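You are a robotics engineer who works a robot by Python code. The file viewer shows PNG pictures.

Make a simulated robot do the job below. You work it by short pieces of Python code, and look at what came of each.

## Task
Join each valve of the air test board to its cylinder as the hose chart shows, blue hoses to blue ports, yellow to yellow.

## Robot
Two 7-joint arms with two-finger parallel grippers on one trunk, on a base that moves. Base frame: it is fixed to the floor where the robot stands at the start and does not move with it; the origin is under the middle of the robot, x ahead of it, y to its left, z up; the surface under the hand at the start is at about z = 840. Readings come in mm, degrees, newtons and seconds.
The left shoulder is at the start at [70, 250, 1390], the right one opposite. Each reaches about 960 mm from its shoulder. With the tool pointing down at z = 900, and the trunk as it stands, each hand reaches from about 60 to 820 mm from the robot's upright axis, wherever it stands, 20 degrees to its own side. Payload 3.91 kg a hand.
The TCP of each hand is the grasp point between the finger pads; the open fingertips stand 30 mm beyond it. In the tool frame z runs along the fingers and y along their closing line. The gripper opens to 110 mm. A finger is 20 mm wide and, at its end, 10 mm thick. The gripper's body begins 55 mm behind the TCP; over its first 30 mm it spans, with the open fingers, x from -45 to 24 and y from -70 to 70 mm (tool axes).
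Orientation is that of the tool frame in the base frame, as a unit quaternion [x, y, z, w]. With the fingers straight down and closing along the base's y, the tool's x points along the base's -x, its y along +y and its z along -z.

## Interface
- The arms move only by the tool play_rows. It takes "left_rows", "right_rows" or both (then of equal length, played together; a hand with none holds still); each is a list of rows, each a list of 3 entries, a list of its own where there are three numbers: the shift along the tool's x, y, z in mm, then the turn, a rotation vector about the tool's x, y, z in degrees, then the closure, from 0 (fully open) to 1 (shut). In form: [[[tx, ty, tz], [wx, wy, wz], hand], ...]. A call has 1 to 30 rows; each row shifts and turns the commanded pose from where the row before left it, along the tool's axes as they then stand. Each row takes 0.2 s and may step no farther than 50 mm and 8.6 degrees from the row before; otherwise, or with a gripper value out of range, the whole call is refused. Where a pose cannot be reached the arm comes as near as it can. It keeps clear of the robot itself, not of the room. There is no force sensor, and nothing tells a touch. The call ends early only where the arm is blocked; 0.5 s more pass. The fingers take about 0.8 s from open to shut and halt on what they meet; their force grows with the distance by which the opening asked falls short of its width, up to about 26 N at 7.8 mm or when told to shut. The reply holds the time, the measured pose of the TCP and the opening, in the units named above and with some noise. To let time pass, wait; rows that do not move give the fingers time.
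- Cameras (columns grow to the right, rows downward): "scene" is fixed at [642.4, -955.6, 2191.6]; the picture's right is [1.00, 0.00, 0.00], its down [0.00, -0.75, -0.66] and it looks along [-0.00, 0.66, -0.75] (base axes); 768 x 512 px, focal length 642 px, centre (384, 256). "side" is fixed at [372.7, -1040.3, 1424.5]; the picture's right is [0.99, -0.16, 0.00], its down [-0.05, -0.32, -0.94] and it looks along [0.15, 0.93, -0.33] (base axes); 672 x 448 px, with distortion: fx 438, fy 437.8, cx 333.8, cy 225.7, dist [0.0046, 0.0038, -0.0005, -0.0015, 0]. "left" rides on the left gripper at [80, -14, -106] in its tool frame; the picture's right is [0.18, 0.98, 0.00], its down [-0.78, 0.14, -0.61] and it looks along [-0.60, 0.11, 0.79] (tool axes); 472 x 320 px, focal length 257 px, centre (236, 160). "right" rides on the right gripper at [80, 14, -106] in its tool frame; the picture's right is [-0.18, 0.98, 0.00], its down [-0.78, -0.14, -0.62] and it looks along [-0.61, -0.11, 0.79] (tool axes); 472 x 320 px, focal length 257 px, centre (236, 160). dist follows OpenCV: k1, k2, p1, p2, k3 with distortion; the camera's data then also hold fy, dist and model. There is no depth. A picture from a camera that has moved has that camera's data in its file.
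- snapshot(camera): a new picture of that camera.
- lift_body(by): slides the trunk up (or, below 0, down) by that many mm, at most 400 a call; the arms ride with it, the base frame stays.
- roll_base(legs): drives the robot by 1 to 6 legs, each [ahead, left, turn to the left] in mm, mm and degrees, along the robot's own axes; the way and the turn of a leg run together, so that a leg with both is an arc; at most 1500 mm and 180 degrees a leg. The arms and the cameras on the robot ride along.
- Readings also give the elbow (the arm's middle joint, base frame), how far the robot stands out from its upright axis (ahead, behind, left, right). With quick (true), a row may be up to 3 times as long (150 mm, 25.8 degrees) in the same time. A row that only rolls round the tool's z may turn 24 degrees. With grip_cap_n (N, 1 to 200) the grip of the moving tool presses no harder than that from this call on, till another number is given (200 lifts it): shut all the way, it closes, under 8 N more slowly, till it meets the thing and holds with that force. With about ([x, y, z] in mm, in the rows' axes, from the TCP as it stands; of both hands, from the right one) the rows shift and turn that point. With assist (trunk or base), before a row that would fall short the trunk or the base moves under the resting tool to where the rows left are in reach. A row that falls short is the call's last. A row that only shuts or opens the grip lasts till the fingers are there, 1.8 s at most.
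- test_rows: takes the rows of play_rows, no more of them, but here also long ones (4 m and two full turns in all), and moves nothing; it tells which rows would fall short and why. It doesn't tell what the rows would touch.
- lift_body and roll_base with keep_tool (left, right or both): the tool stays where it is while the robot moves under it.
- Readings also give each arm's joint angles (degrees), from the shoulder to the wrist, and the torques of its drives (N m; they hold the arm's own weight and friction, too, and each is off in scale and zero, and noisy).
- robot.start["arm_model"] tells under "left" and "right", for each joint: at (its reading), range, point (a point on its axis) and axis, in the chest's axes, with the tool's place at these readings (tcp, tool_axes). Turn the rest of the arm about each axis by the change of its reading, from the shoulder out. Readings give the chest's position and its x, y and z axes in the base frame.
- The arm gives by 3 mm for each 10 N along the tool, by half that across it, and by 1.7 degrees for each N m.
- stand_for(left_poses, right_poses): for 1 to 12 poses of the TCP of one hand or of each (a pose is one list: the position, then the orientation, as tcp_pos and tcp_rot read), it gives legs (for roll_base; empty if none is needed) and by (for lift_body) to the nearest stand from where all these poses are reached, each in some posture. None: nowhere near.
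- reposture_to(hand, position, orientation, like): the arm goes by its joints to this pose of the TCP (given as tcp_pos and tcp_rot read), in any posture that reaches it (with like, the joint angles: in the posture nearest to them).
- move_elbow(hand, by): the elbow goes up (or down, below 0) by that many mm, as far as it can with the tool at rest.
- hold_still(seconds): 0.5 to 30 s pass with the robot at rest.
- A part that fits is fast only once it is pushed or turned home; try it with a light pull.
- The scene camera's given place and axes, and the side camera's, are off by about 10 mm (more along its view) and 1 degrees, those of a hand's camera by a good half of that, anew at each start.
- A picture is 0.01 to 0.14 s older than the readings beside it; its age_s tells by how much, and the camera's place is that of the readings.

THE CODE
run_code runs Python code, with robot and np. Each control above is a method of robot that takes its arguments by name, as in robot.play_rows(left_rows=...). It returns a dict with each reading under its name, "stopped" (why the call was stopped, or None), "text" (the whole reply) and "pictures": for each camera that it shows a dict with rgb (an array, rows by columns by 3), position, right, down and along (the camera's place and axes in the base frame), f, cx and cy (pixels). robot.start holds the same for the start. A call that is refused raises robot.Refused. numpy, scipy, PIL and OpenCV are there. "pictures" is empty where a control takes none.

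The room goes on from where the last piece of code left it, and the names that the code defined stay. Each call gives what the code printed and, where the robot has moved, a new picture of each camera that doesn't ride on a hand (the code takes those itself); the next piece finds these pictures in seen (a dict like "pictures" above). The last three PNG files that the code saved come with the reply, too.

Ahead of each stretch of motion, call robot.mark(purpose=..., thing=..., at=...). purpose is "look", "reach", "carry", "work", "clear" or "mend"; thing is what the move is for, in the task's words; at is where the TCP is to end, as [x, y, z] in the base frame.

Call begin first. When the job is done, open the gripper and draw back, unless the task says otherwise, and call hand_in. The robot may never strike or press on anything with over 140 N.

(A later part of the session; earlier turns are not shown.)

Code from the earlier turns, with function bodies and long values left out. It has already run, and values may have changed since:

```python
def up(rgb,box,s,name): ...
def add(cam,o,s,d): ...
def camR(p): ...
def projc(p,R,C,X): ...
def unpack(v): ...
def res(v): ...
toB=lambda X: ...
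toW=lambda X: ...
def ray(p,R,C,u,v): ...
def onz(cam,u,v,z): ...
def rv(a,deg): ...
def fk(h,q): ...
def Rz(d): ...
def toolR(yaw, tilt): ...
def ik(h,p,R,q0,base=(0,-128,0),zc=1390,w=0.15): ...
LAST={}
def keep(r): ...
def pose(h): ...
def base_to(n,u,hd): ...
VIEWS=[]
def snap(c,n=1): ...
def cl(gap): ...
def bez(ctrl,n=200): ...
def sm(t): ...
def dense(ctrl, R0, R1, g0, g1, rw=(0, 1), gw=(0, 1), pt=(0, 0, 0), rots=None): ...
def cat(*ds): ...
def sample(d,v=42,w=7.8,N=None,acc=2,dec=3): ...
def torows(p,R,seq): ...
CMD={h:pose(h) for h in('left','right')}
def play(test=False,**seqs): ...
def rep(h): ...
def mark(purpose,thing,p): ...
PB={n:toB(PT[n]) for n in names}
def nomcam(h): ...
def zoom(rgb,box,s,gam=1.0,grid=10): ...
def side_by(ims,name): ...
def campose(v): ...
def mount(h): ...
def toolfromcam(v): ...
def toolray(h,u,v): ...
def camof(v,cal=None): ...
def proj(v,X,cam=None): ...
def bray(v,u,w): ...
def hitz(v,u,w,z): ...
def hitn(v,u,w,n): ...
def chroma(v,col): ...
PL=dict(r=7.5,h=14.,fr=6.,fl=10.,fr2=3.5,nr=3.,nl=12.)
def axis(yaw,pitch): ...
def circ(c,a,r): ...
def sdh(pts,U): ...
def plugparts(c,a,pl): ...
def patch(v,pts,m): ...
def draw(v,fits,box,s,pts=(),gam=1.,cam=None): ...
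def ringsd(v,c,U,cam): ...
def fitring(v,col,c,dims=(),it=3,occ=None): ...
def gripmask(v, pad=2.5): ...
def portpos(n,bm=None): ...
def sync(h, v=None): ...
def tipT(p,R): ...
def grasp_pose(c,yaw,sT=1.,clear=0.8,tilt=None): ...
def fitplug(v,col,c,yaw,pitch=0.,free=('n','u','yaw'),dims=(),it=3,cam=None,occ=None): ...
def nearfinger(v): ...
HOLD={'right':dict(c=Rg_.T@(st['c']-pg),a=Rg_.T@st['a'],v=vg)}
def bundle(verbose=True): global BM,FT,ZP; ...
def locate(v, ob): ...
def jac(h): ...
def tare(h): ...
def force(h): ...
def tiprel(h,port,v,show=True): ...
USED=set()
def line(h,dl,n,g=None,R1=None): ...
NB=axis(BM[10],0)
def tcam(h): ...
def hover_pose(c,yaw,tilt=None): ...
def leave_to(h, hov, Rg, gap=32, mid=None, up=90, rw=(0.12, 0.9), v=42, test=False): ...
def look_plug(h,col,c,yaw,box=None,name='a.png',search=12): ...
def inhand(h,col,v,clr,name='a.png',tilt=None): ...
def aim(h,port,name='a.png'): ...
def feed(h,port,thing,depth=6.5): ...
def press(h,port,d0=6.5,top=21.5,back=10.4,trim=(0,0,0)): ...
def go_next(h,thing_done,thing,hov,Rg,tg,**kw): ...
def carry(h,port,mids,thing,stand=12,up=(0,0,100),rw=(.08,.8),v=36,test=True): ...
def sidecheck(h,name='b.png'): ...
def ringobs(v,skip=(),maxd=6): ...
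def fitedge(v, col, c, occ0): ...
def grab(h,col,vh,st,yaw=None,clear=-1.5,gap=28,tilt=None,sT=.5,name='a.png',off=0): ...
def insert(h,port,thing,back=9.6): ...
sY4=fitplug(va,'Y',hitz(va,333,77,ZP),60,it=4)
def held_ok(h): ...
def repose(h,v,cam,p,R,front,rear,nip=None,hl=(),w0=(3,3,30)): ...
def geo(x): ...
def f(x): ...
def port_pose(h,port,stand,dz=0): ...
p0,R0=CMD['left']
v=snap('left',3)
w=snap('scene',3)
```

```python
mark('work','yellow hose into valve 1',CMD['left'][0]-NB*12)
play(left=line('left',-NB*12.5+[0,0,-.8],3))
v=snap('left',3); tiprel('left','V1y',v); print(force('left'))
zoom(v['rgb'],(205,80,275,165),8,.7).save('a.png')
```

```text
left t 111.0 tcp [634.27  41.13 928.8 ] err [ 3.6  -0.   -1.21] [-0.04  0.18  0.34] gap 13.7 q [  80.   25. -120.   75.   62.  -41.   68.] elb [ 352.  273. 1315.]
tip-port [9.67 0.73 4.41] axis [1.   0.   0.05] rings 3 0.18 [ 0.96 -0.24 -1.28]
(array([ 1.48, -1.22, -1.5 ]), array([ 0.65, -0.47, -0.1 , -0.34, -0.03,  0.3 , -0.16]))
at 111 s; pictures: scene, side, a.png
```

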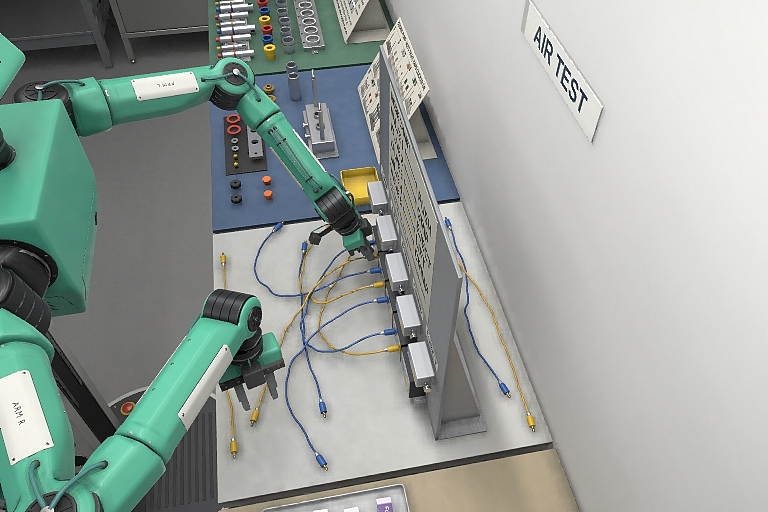

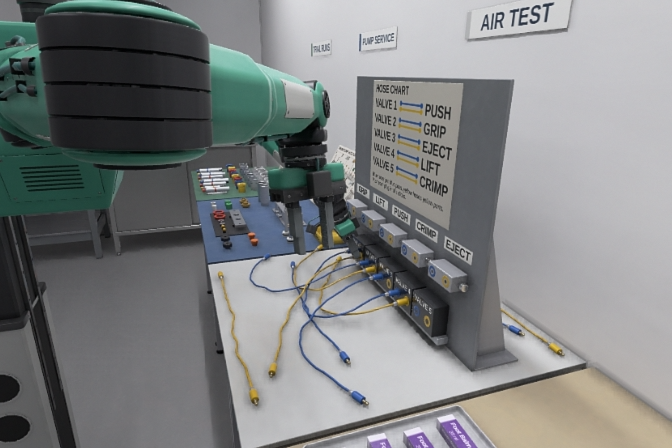

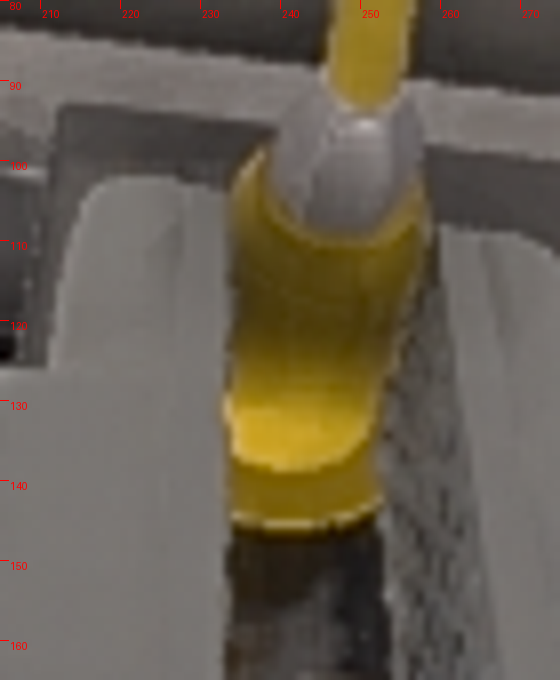

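```python
USED.add('V1y'); TILT=28
def held_ok(h): return 12.5<LAST[h+'_finger_gap']<13.65 and abs(HOLD[h]['c'][2]-27.5)<3.2
v_=[x for x in VIEWS if x['cam']=='left' and abs(x['tcp'][0][0]-313)<3][0]
s1=fitplug(v_,'Y',PB['Y1L'],90,it=4); print(s1['c'],s1['yaw'])
hov,Rg,tg=hover_pose(s1['c'],s1['yaw'])
sq=leave_to('left',hov,Rg,mid=[[420,60,1020]])
t=play(test=True,left=sq[1:]+[(tg,Rg,28)])
```

```text
[250.25 149.8  847.62] 92.52308384214649
18 rows: every row is in reach
at 111 s; pictures: scene, side
```

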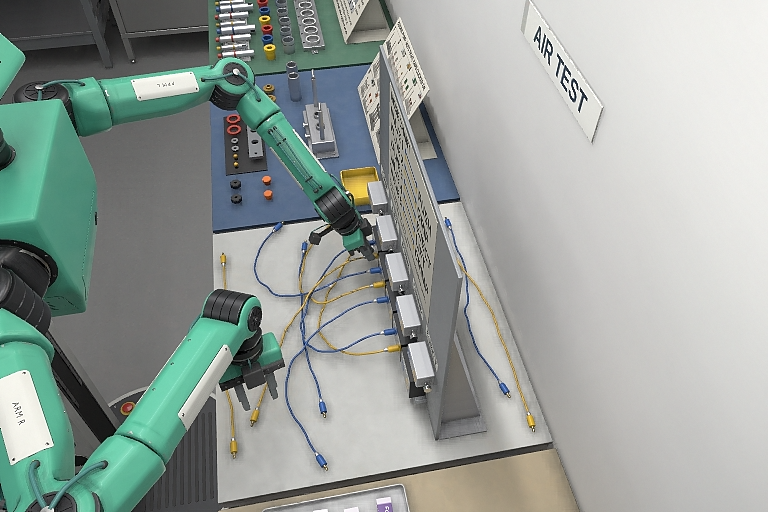

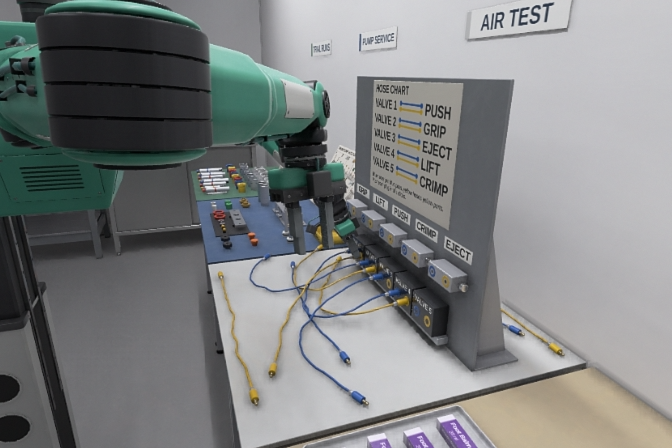

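```python
mark('clear','yellow hose at valve 1',CMD['left'][0]-CMD['left'][1][:,2]*30); play(left=sq[:1])
mark('reach','yellow hose for valve 3',tg); play(left=sq[1:])
vh,st=look_plug('left','Y',s1['c'],s1['yaw'])
draw(vh,[st],(215,25,285,110),12).save('b.png')
ps=snap('side',3); zoom(ps['rgb'],(310,230,440,330),10).save('c.png')
```

```text
left t 111.5 tcp [633.39  40.78 931.4 ] err [ 2.72 -0.35  1.39] [-0.19 -0.14  0.31] gap 28.5 q [  80.   25. -120.   76.   60.  -41.   69.] elb [ 353.  274. 1320.]
left t 116.2 tcp [252.06 127.6  920.1 ] err [ 0.88 -1.13  2.35] [-0.14  0.08  0.01] gap 31.5 q [  40.   46.  -89.  122.   38. -108.  172.] elb [ 175.  395. 1167.]
plug [250.64 149.27 847.62] 90.9 0.1
at 116 s; pictures: scene, side, a.png, b.png, c.png
```

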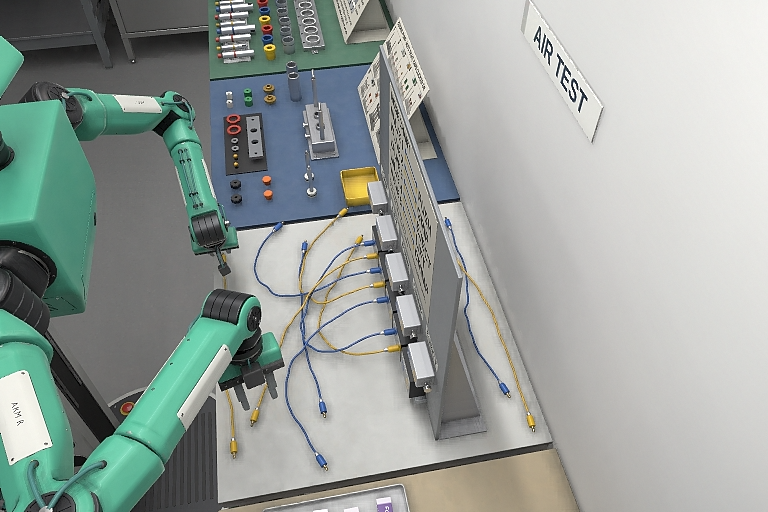

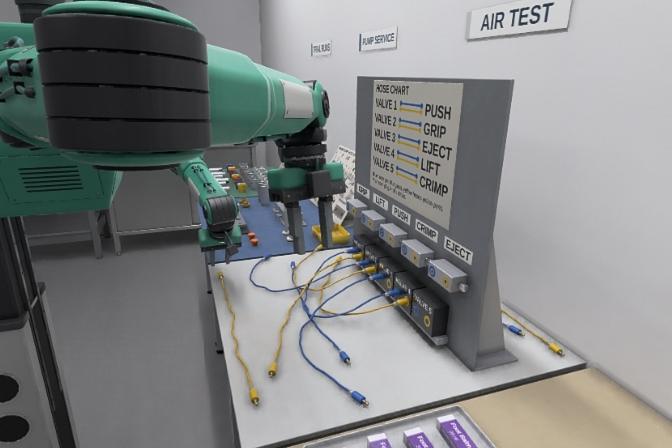

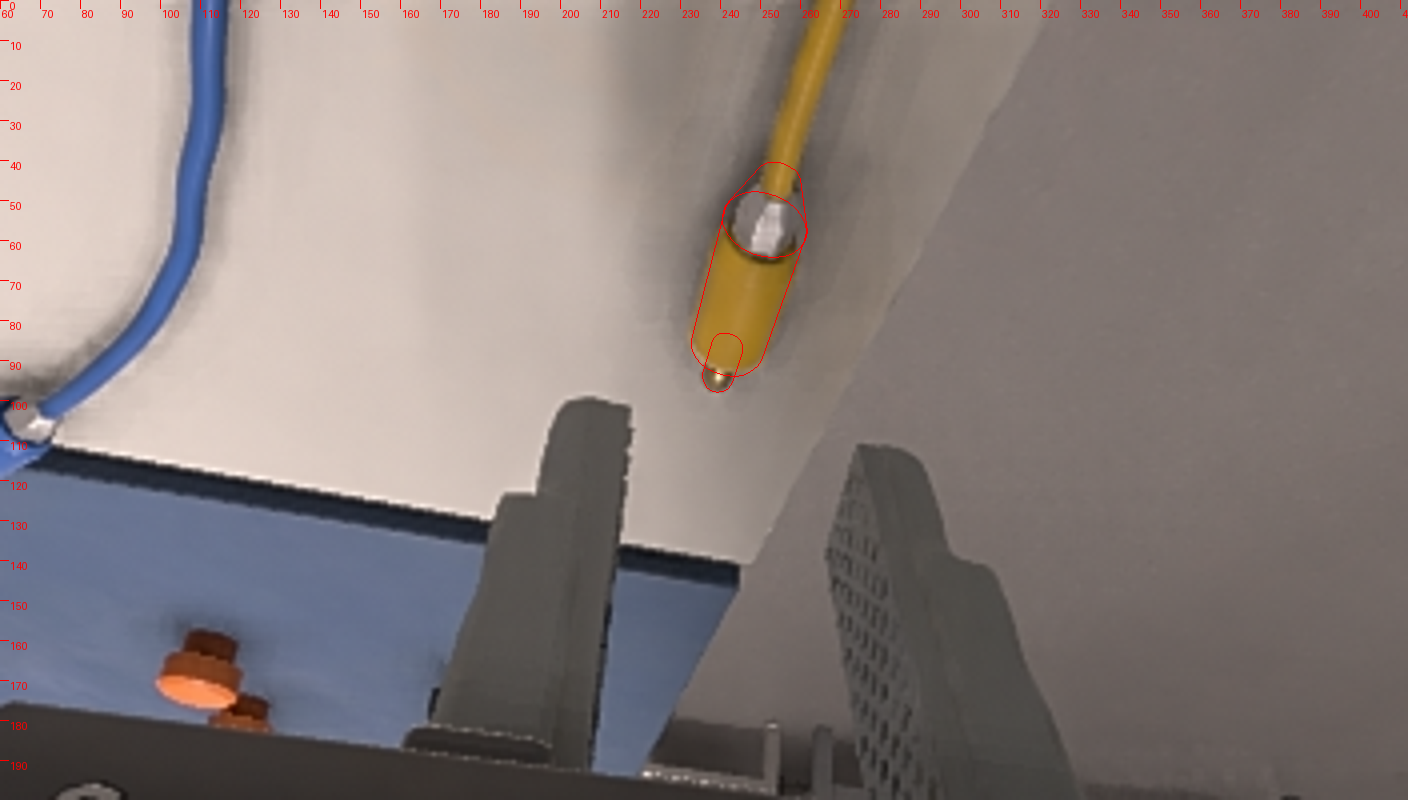

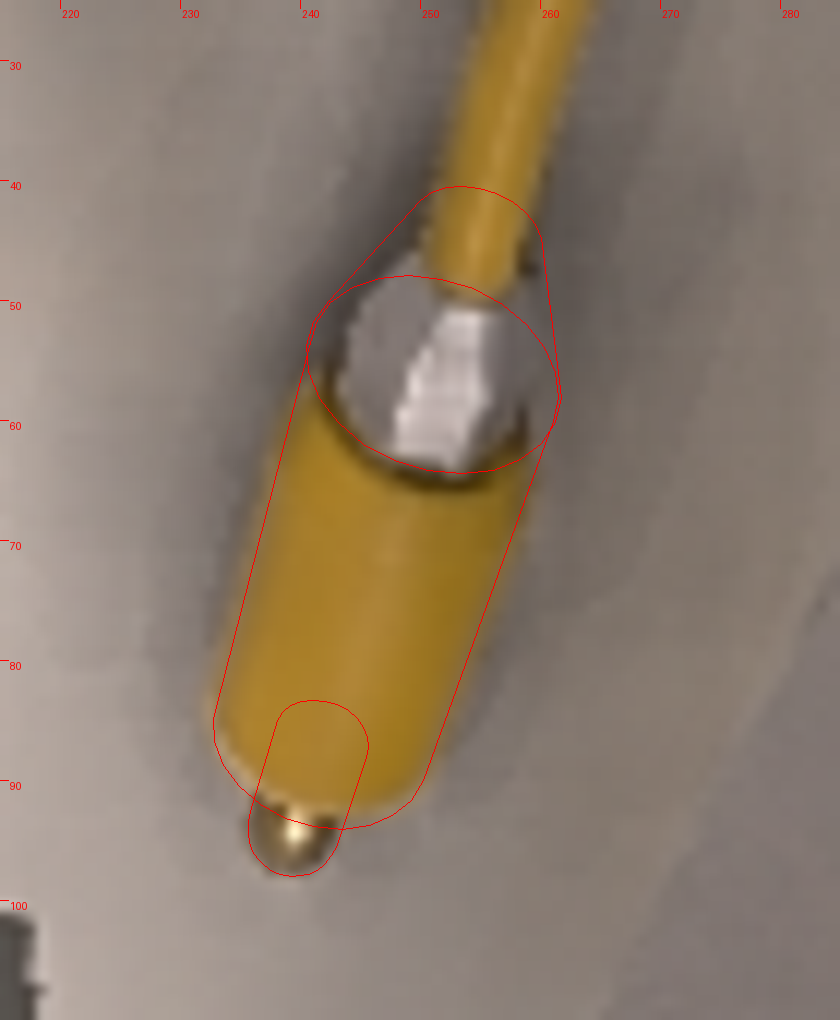

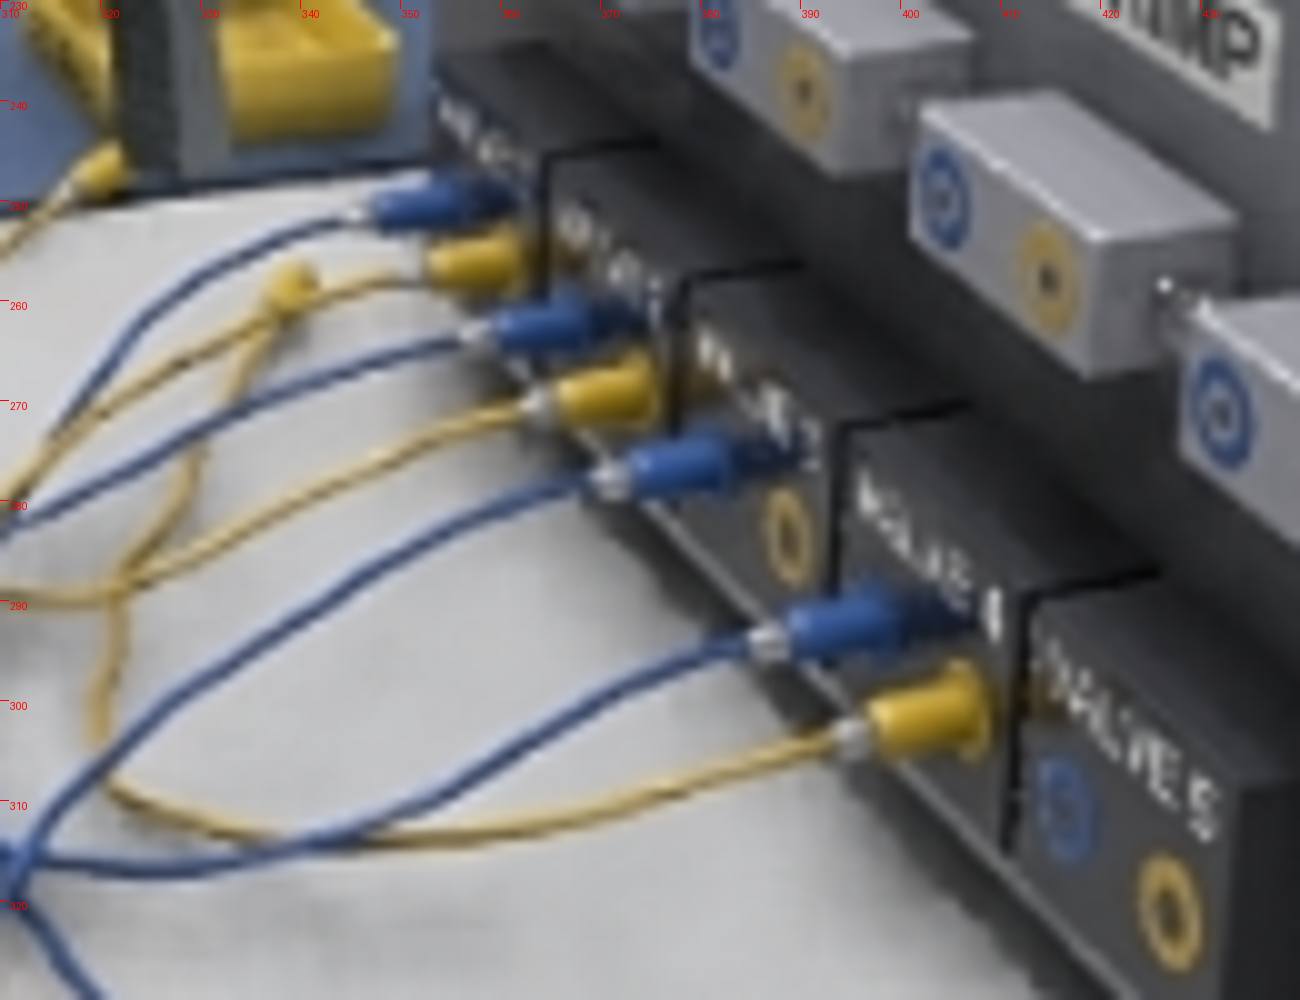

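```python
vg=grab('left','Y',vh,st,name='b.png',sT=0,clear=-1.8)
print(held_ok('left'))
if held_ok('left'):
    va=carry('left','V3y',[[480,120,1000],[550,-50,1000],[510,-160,975]],'yellow hose to valve 3',up=(10,0,90),rw=(.05,.7)); sidecheck('left','c.png')
```

```text
left t 117.9 tcp [250.92 134.02 871.4 ] err [ 0.09 -1.04  1.25] [ 0.46 -0.03 -0.18] gap 13.6 q [  38.   45.  -92.  116.   34. -102.  170.] elb [ 169.  386. 1152.]
force [ 3.9  -0.49 -7.06] [-0.86  0.1   0.09 -1.26 -0.69  0.98  0.09] corner over table -0.97
in hand [-2.04  0.49 27.91] yaw off 0.3 rms 0.12
True
20 rows: every row is in reach
left t 122.5 tcp [ 605.8  -156.11  921.7 ] err [ 0.99 -0.51 -0.46] [ 0.2  -0.16  0.03] gap 13.6 q [ 65.   8. -98.  68.  40. -62.  77.] elb [ 344.  154. 1216.]
tip-port [-12.9    0.02  -1.39] axis [ 1. -0.  0.] rings 4 0.2 [-0.   -0.76 -1.27]
at 123 s; pictures: scene, side, b.png, a.png, c.png
```

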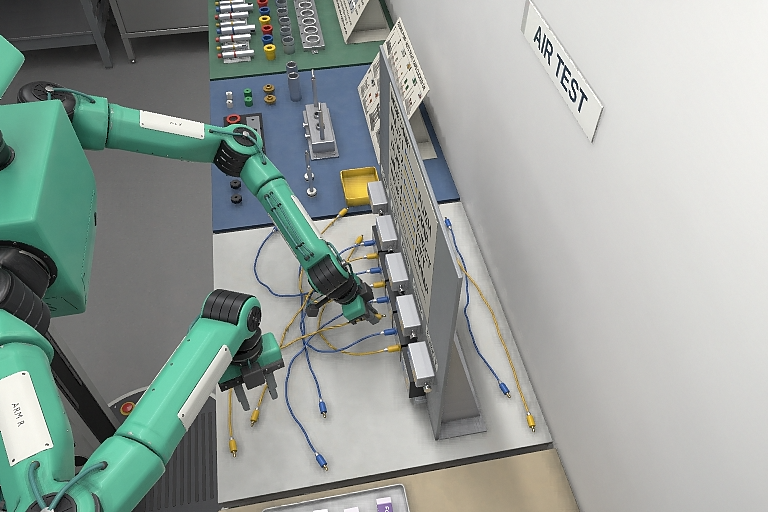

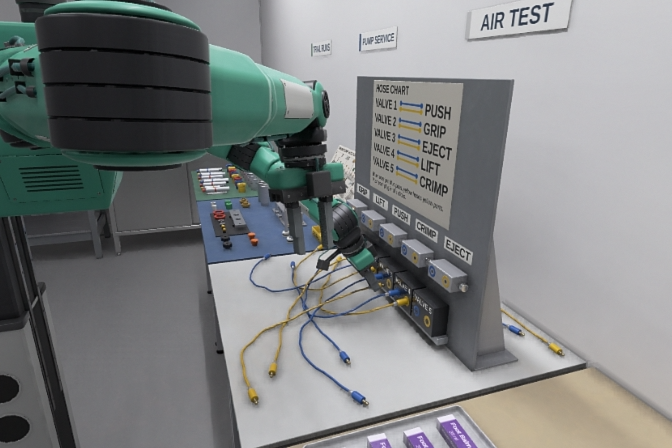

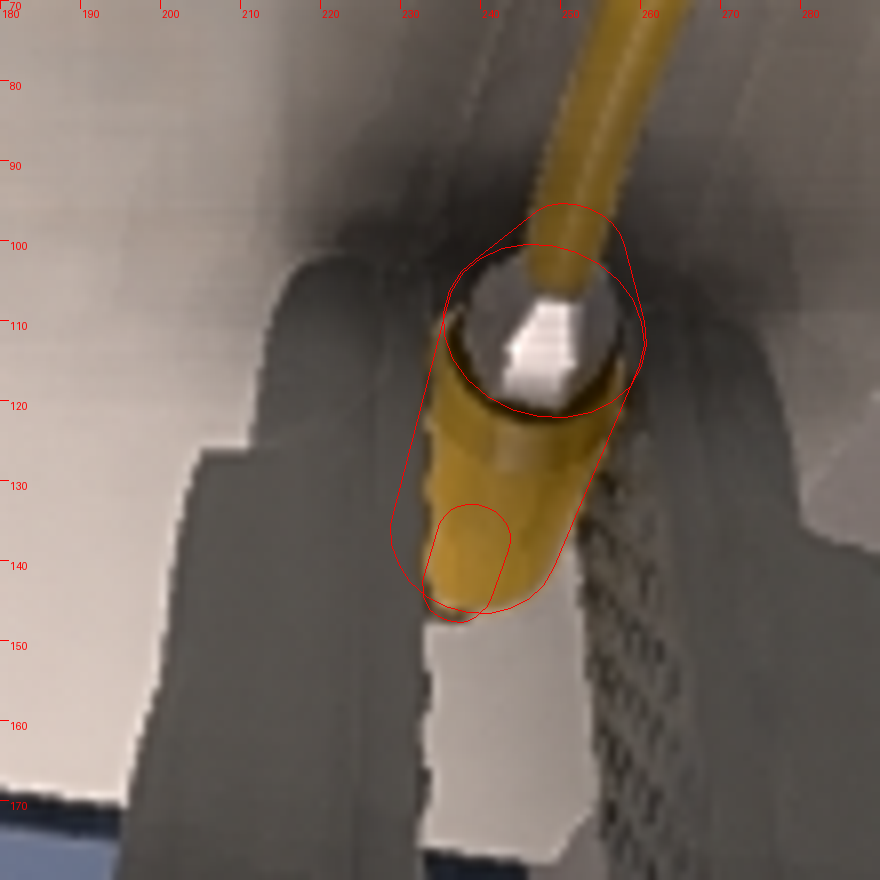

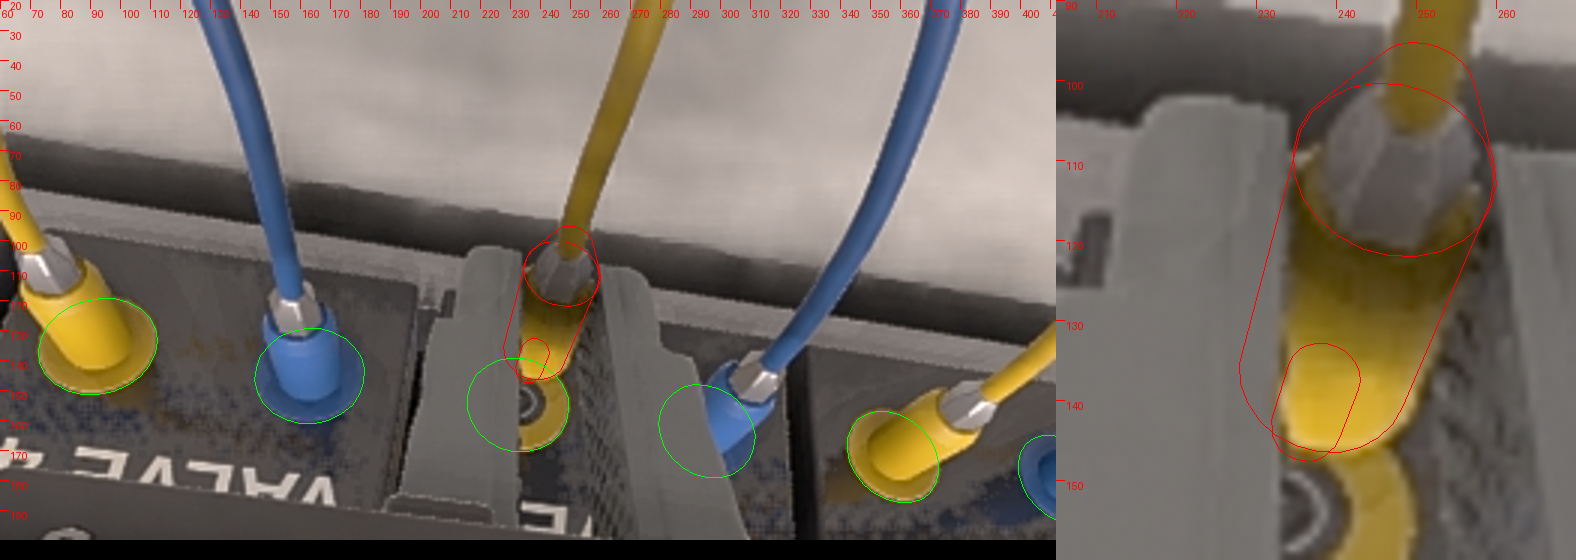

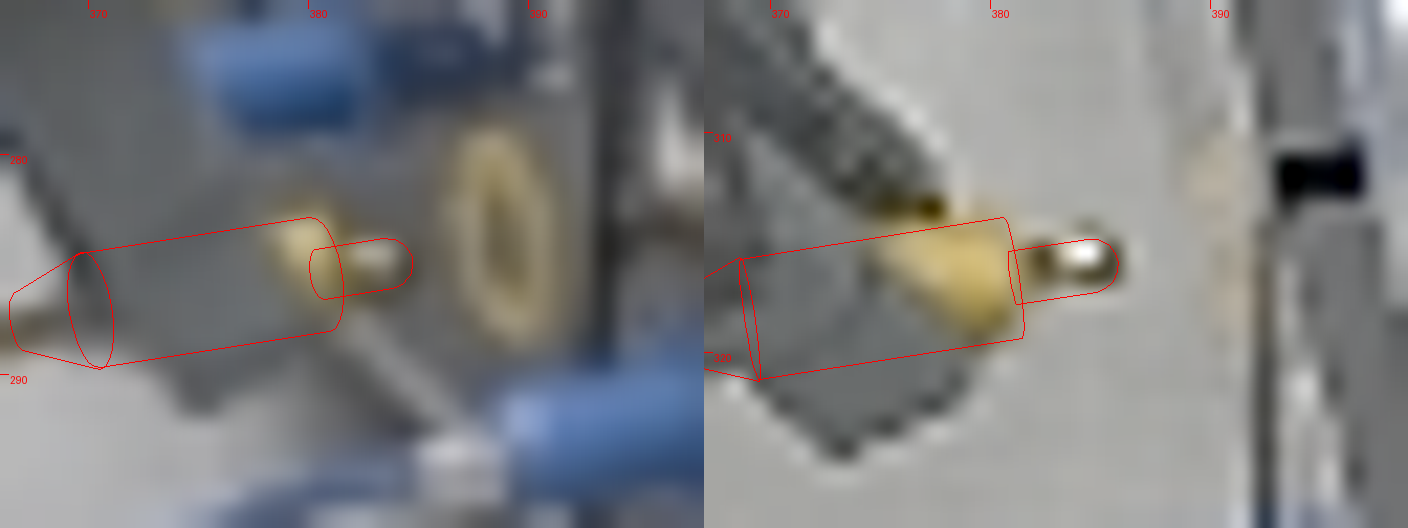

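```python
def press(h,port,d0=6.5,top=21.5,back=9.8,trim=(0,0,0)):
    p0,R0=CMD[h]; a=p0-NB*d0+np.array(trim,float)
    play(**{h:[(a+NB*x+[0,0,max(x-12,0)*.08],R0,0) for x in (d0+(top-d0)*.35,d0+(top-d0)*.7,top,top,(top+back)/2,back)]})
    v=snap(h,3); e,p,R,cam=tiprel(h,port,v); F,_=force(h); print('force',F); H=HOLD[h]
    draw(v,[dict(PL,c=p+R@H['c'],a=R@H['a'])],(195,85,280,170),8,cam=cam,gam=.7).save('c.png')
    return e,F
def insert(h,port,thing,back=9.8):
    e,F=feed(h,port,thing)
    if e[0]<2.0 or abs(e[1])>2.2 or abs(e[2])>2.2: print('NOT IN'); return False
    e,F=press(h,port,back=back,trim=(0,-e[1]*.5,-e[2]*.6))
    ok=e[0]>10.7
    print('HOME' if ok else 'CHECK')
    if ok: USED.add(port)
    return ok
insert('left','V3y','yellow hose into valve 3')
ps_=snap('scene',3); zoom(ps_['rgb'],(210,190,420,490),4).save('b.png')
```

```text
left t 123.8 tcp [ 623.75 -156.42  921.6 ] err [ 0.44 -0.72 -0.56] [ 0.21 -0.05  0.03] gap 13.6 q [ 66.   6. -98.  64.  43. -60.  75.] elb [ 352.  144. 1222.]
tip-port [ 4.89 -0.25 -0.64] axis [ 1. -0.  0.] rings 4 0.24 [-0.26 -1.54 -1.15]
force [ 2.76 -0.56 -2.04]
left t 125.3 tcp [ 630.64 -155.48  922.9 ] err [4.04 0.11 0.36] [ 0.21 -0.05  0.03] gap 13.6 q [ 66.   6. -98.  62.  43. -59.  74.] elb [ 351.  141. 1221.]
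tip-port [11.62 -0.19 -0.41] axis [ 1. -0. -0.] rings 4 0.16 [-0.31 -1.14 -0.09]
force [-1.51 -1.   -1.32]
HOME
at 125 s; pictures: scene, side, c.png, b.png
```

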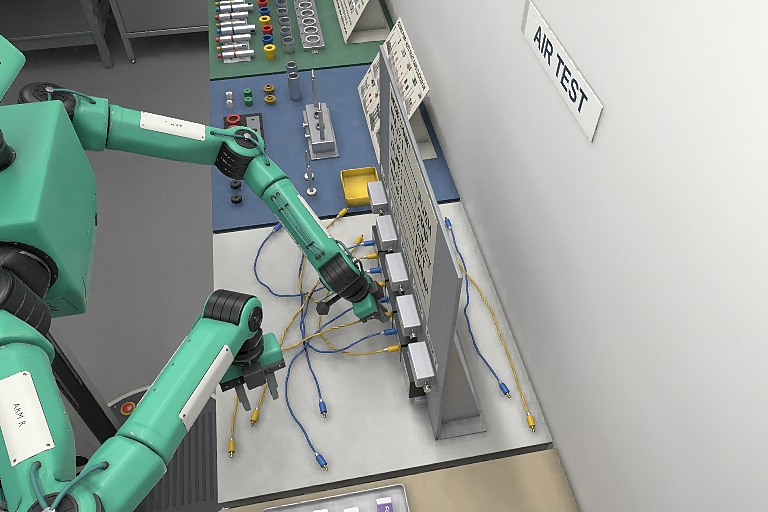

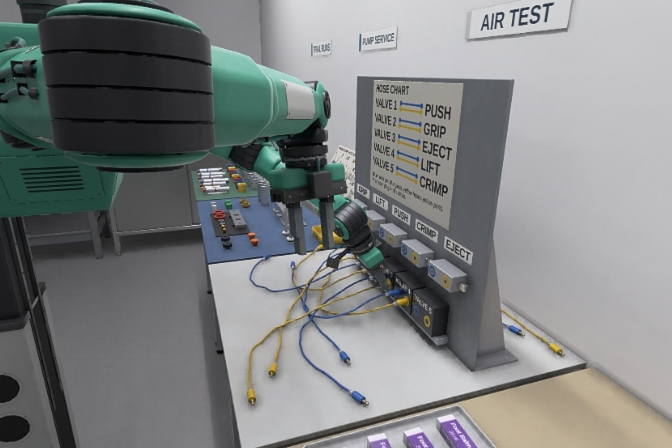

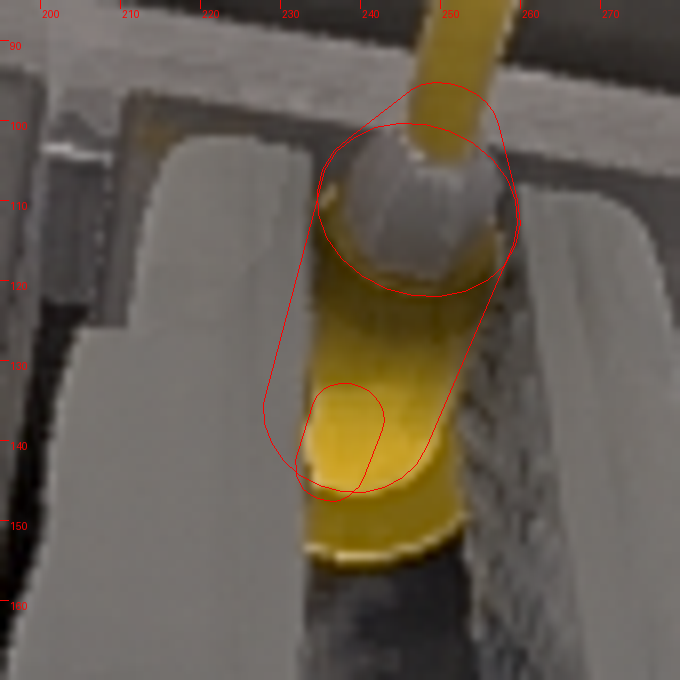

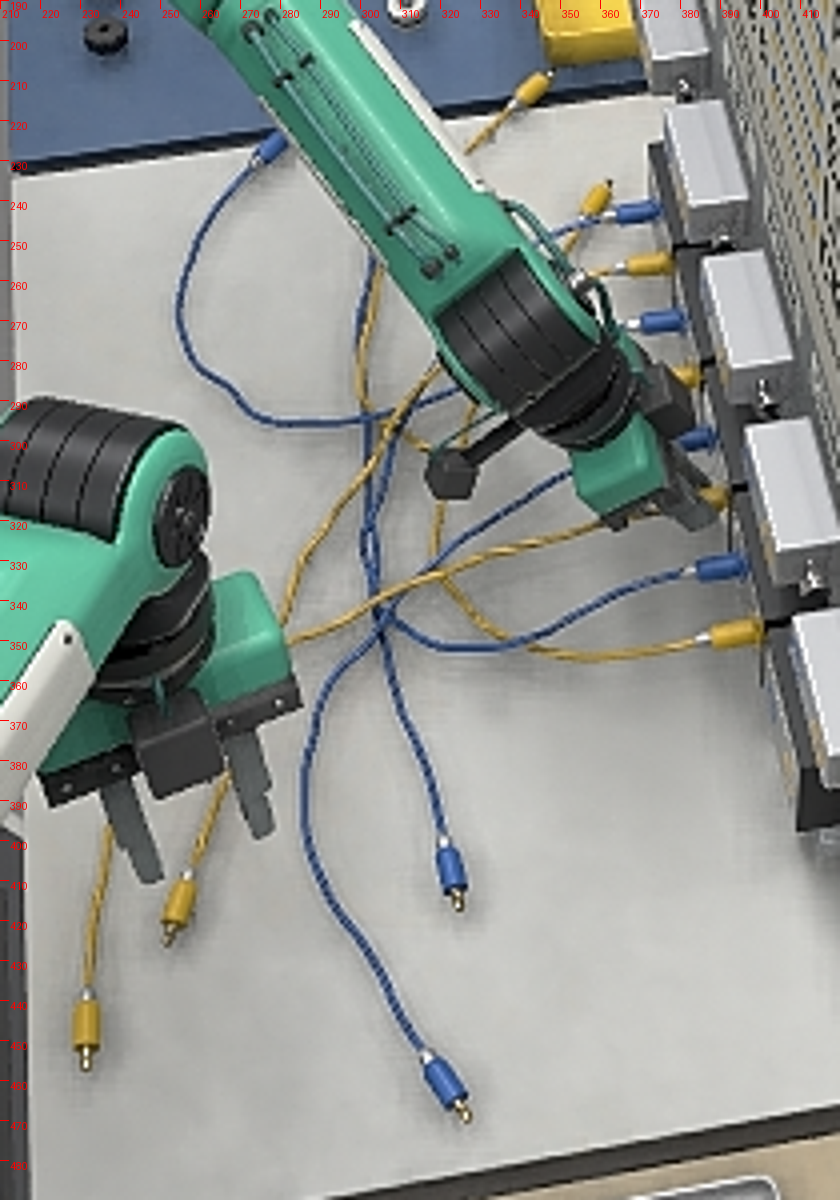

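```python
def leave_to(h,hov,Rg,gap=32,mid=None,up=90,rw=(.12,.9),v=42,test=False,last=(0,0,70)):
    p0,R0=CMD[h]; back=-R0[:,2]
    ctrl=[p0,p0+back*up]+([np.array(m,float) for m in mid] if mid is not None else [])+[hov+np.array(last,float),hov]
    sq=sample(dense(ctrl,R0,Rg,28,gap,rw=rw,gw=(.3,.8)),v=v)
    if test: play(test=True,**{h:sq})
    return [(p0,R0,28)]+sq
s_=fitplug(ps_,'Y',sY4['c'],sY4['yaw']); print(s_['c'],s_['yaw'])
hov,Rg,tg=hover_pose(sY4['c'],52,tilt=35); hov=hov-[4,0,0]
go_next('left','yellow hose at valve 3','free end of the yellow hose of valve 4',hov,Rg,tg,gap=30,mid=[[520,0,1020]],last=(-45,-15,50),up=100)
vh,st=look_plug('left','Y',sY4['c'],sY4['yaw'])
ps_=snap('scene',3); ps=snap('side',3); side_by([zoom(ps_['rgb'],(290,180,400,300),7),zoom(ps['rgb'],(280,180,390,300),7)],'b.png')
```

```text
[627.34 149.34 847.62] 53.30132715812883
12 rows: every row is in reach
left t 126.5 tcp [ 627.24 -154.64  923.4 ] err [0.63 0.96 0.86] [-0.02  0.11  0.08] gap 28.5 q [ 66.   6. -98.  63.  43. -59.  74.] elb [ 352.  144. 1220.]
left t 129.4 tcp [611.98 128.94 915.7 ] err [ 1.51  0.74 -1.18] [ 0.17 -0.06 -0.17] gap 29.4 q [ 62.  28. -94.  73.  35. -78. 113.] elb [ 308.  289. 1223.]
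plug [628.44 148.28 847.62] 55.8 0.13
at 129 s; pictures: scene, side, a.png, b.png
```

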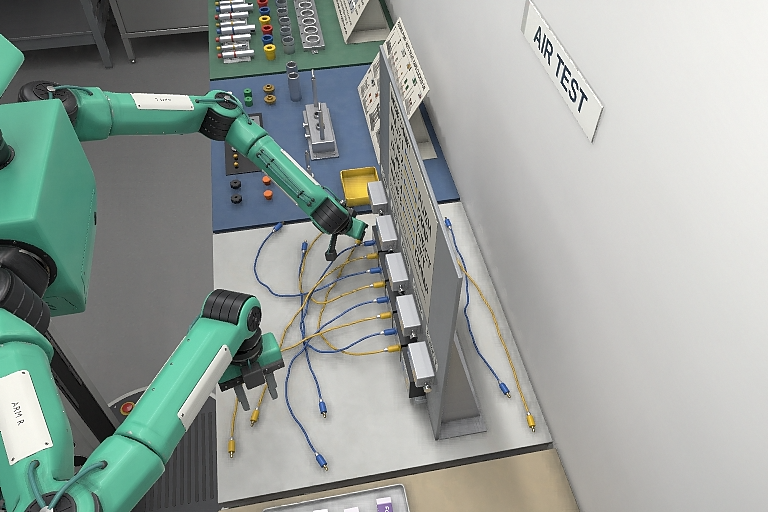

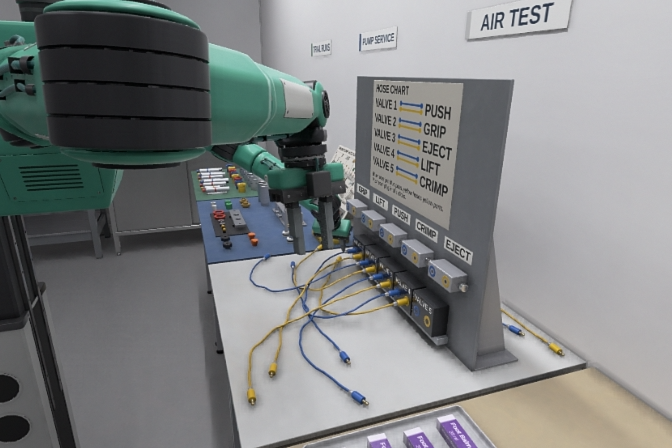

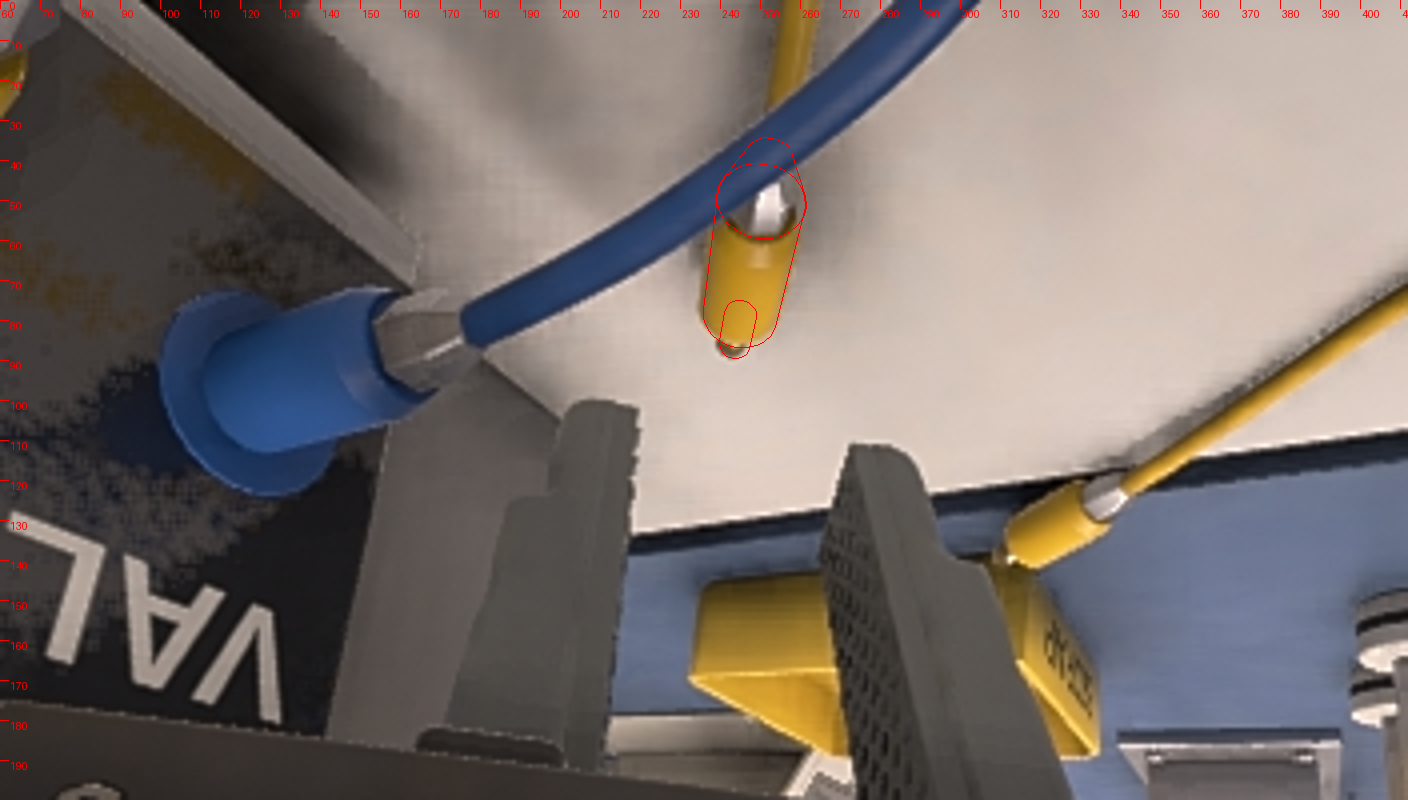

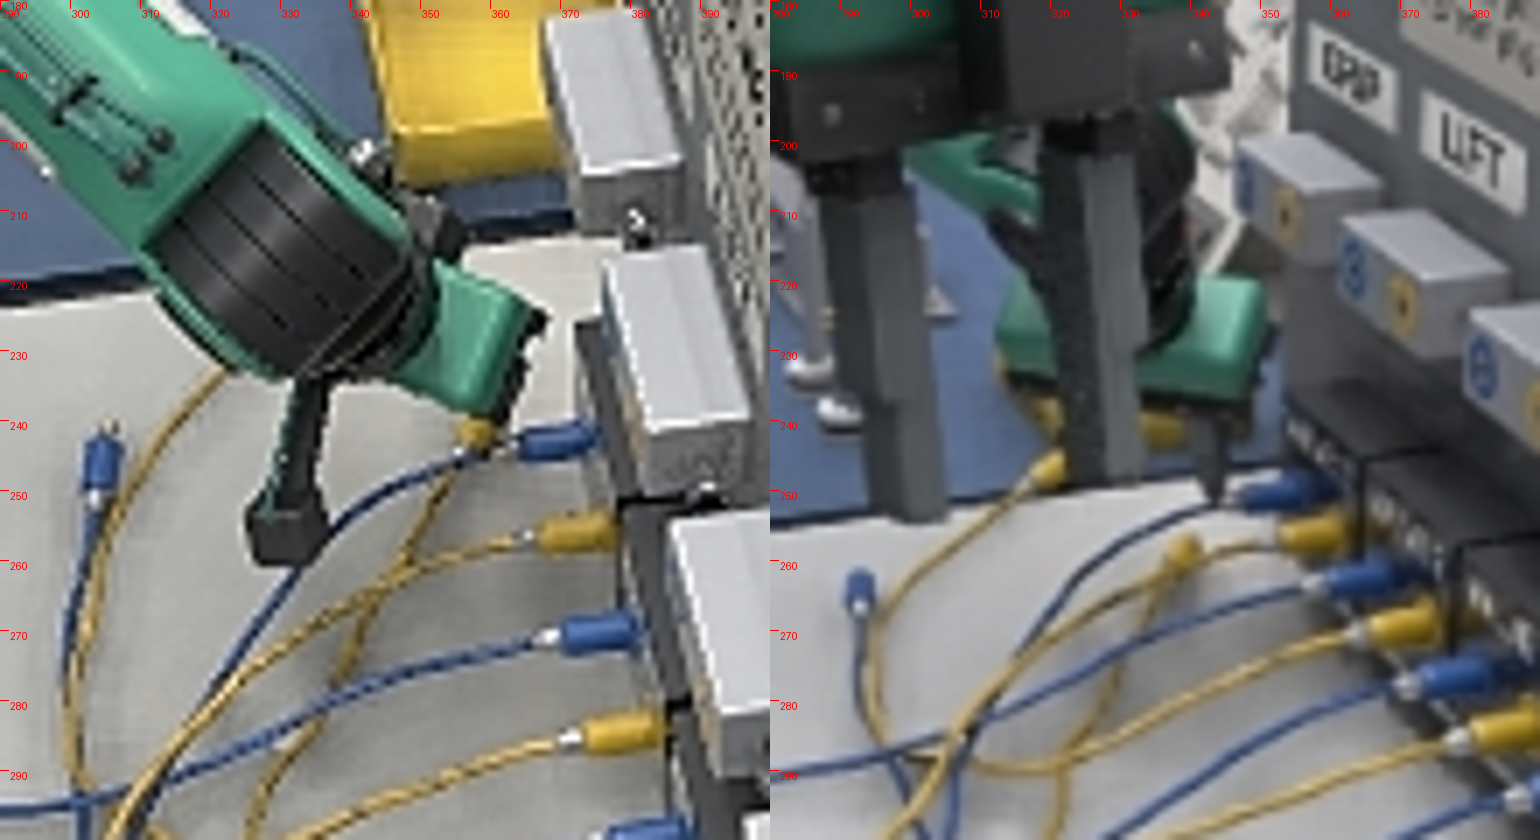

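```python
vg=grab('left','Y',vh,st,yaw=53,tilt=35,sT=0,clear=-1.8,gap=26)
ps_=snap('scene',3); zoom(ps_['rgb'],(290,180,400,300),8).save('b.png')
```

```text
left t 131.0 tcp [616.72 133.04 868.9 ] err [-0.66 -1.56 -0.38] [0.01 0.09 0.01] gap 13.7 q [ 59.  25. -94.  65.  34. -74. 112.] elb [ 307.  271. 1198.]
force [ 0.15  0.74 -3.66] [-2.26 -0.14 -1.32 -0.54  0.32  0.06 -0.09] corner over table -1.01
in hand [-1.35  0.06 28.68] yaw off 1.2 rms 0.17
at 131 s; pictures: scene, side, a.png, b.png
```

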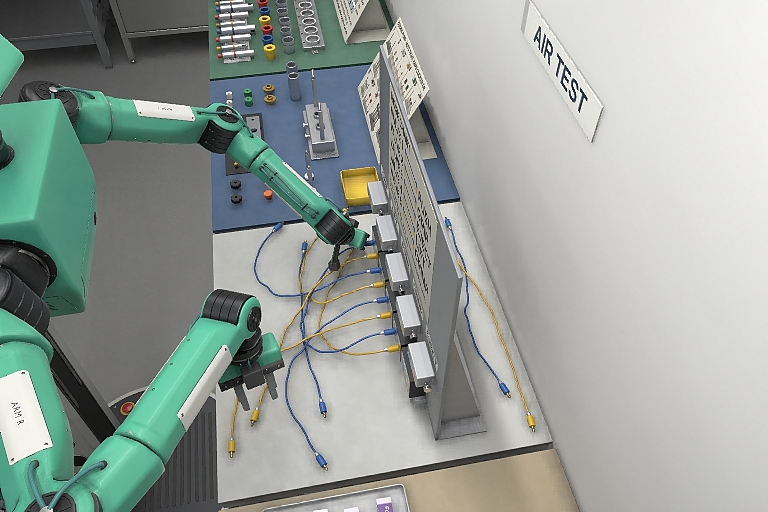

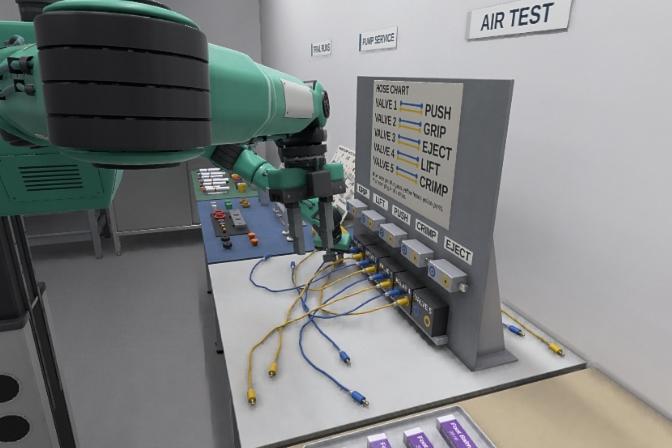

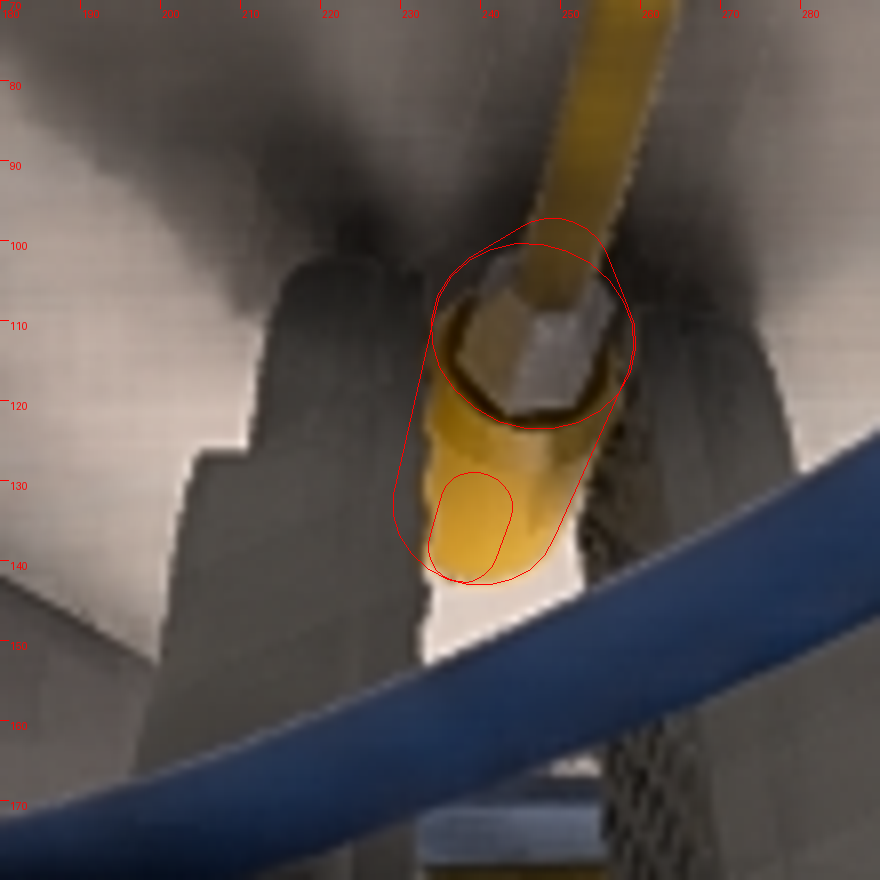

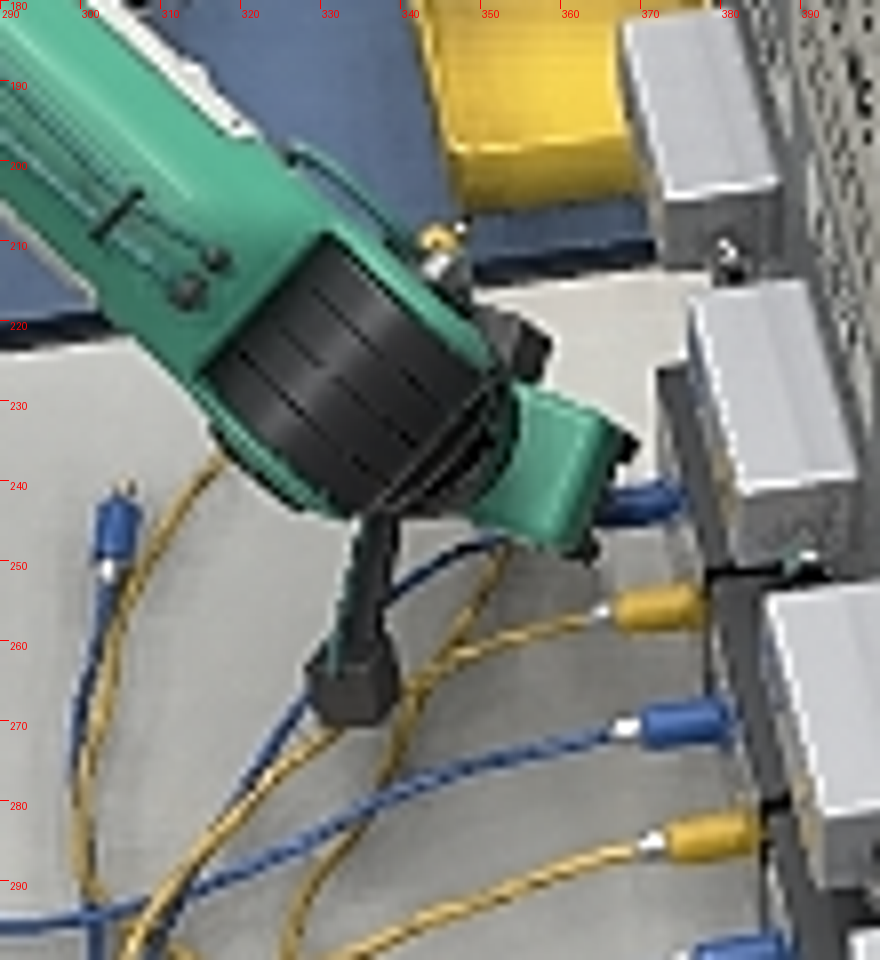

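```python
va=carry('left','LIFTy',[[480,140,950],[470,30,1020],[520,-22,1050]],'yellow hose of valve 4 to LIFT',up=(-45,5,55),rw=(.1,.75),v=30); sidecheck('left','c.png')
ps_=snap('scene',3); zoom(ps_['rgb'],(210,190,420,490),4).save('b.png')
```

```text
15 rows: every row is in reach
left t 134.4 tcp [ 604.26  -21.72 1047.1 ] err [ 0.95 -0.18  0.99] [-0.24  0.18  0.06] gap 13.7 q [ 76.  30. -98.  94.  41. -65.  79.] elb [ 333.  304. 1298.]
tip-port [-13.36   0.37   0.82] axis [ 1. -0. -0.] rings 6 0.6 [-0.16 -0.04 -1.18]
at 135 s; pictures: scene, side, a.png, c.png, b.png
```

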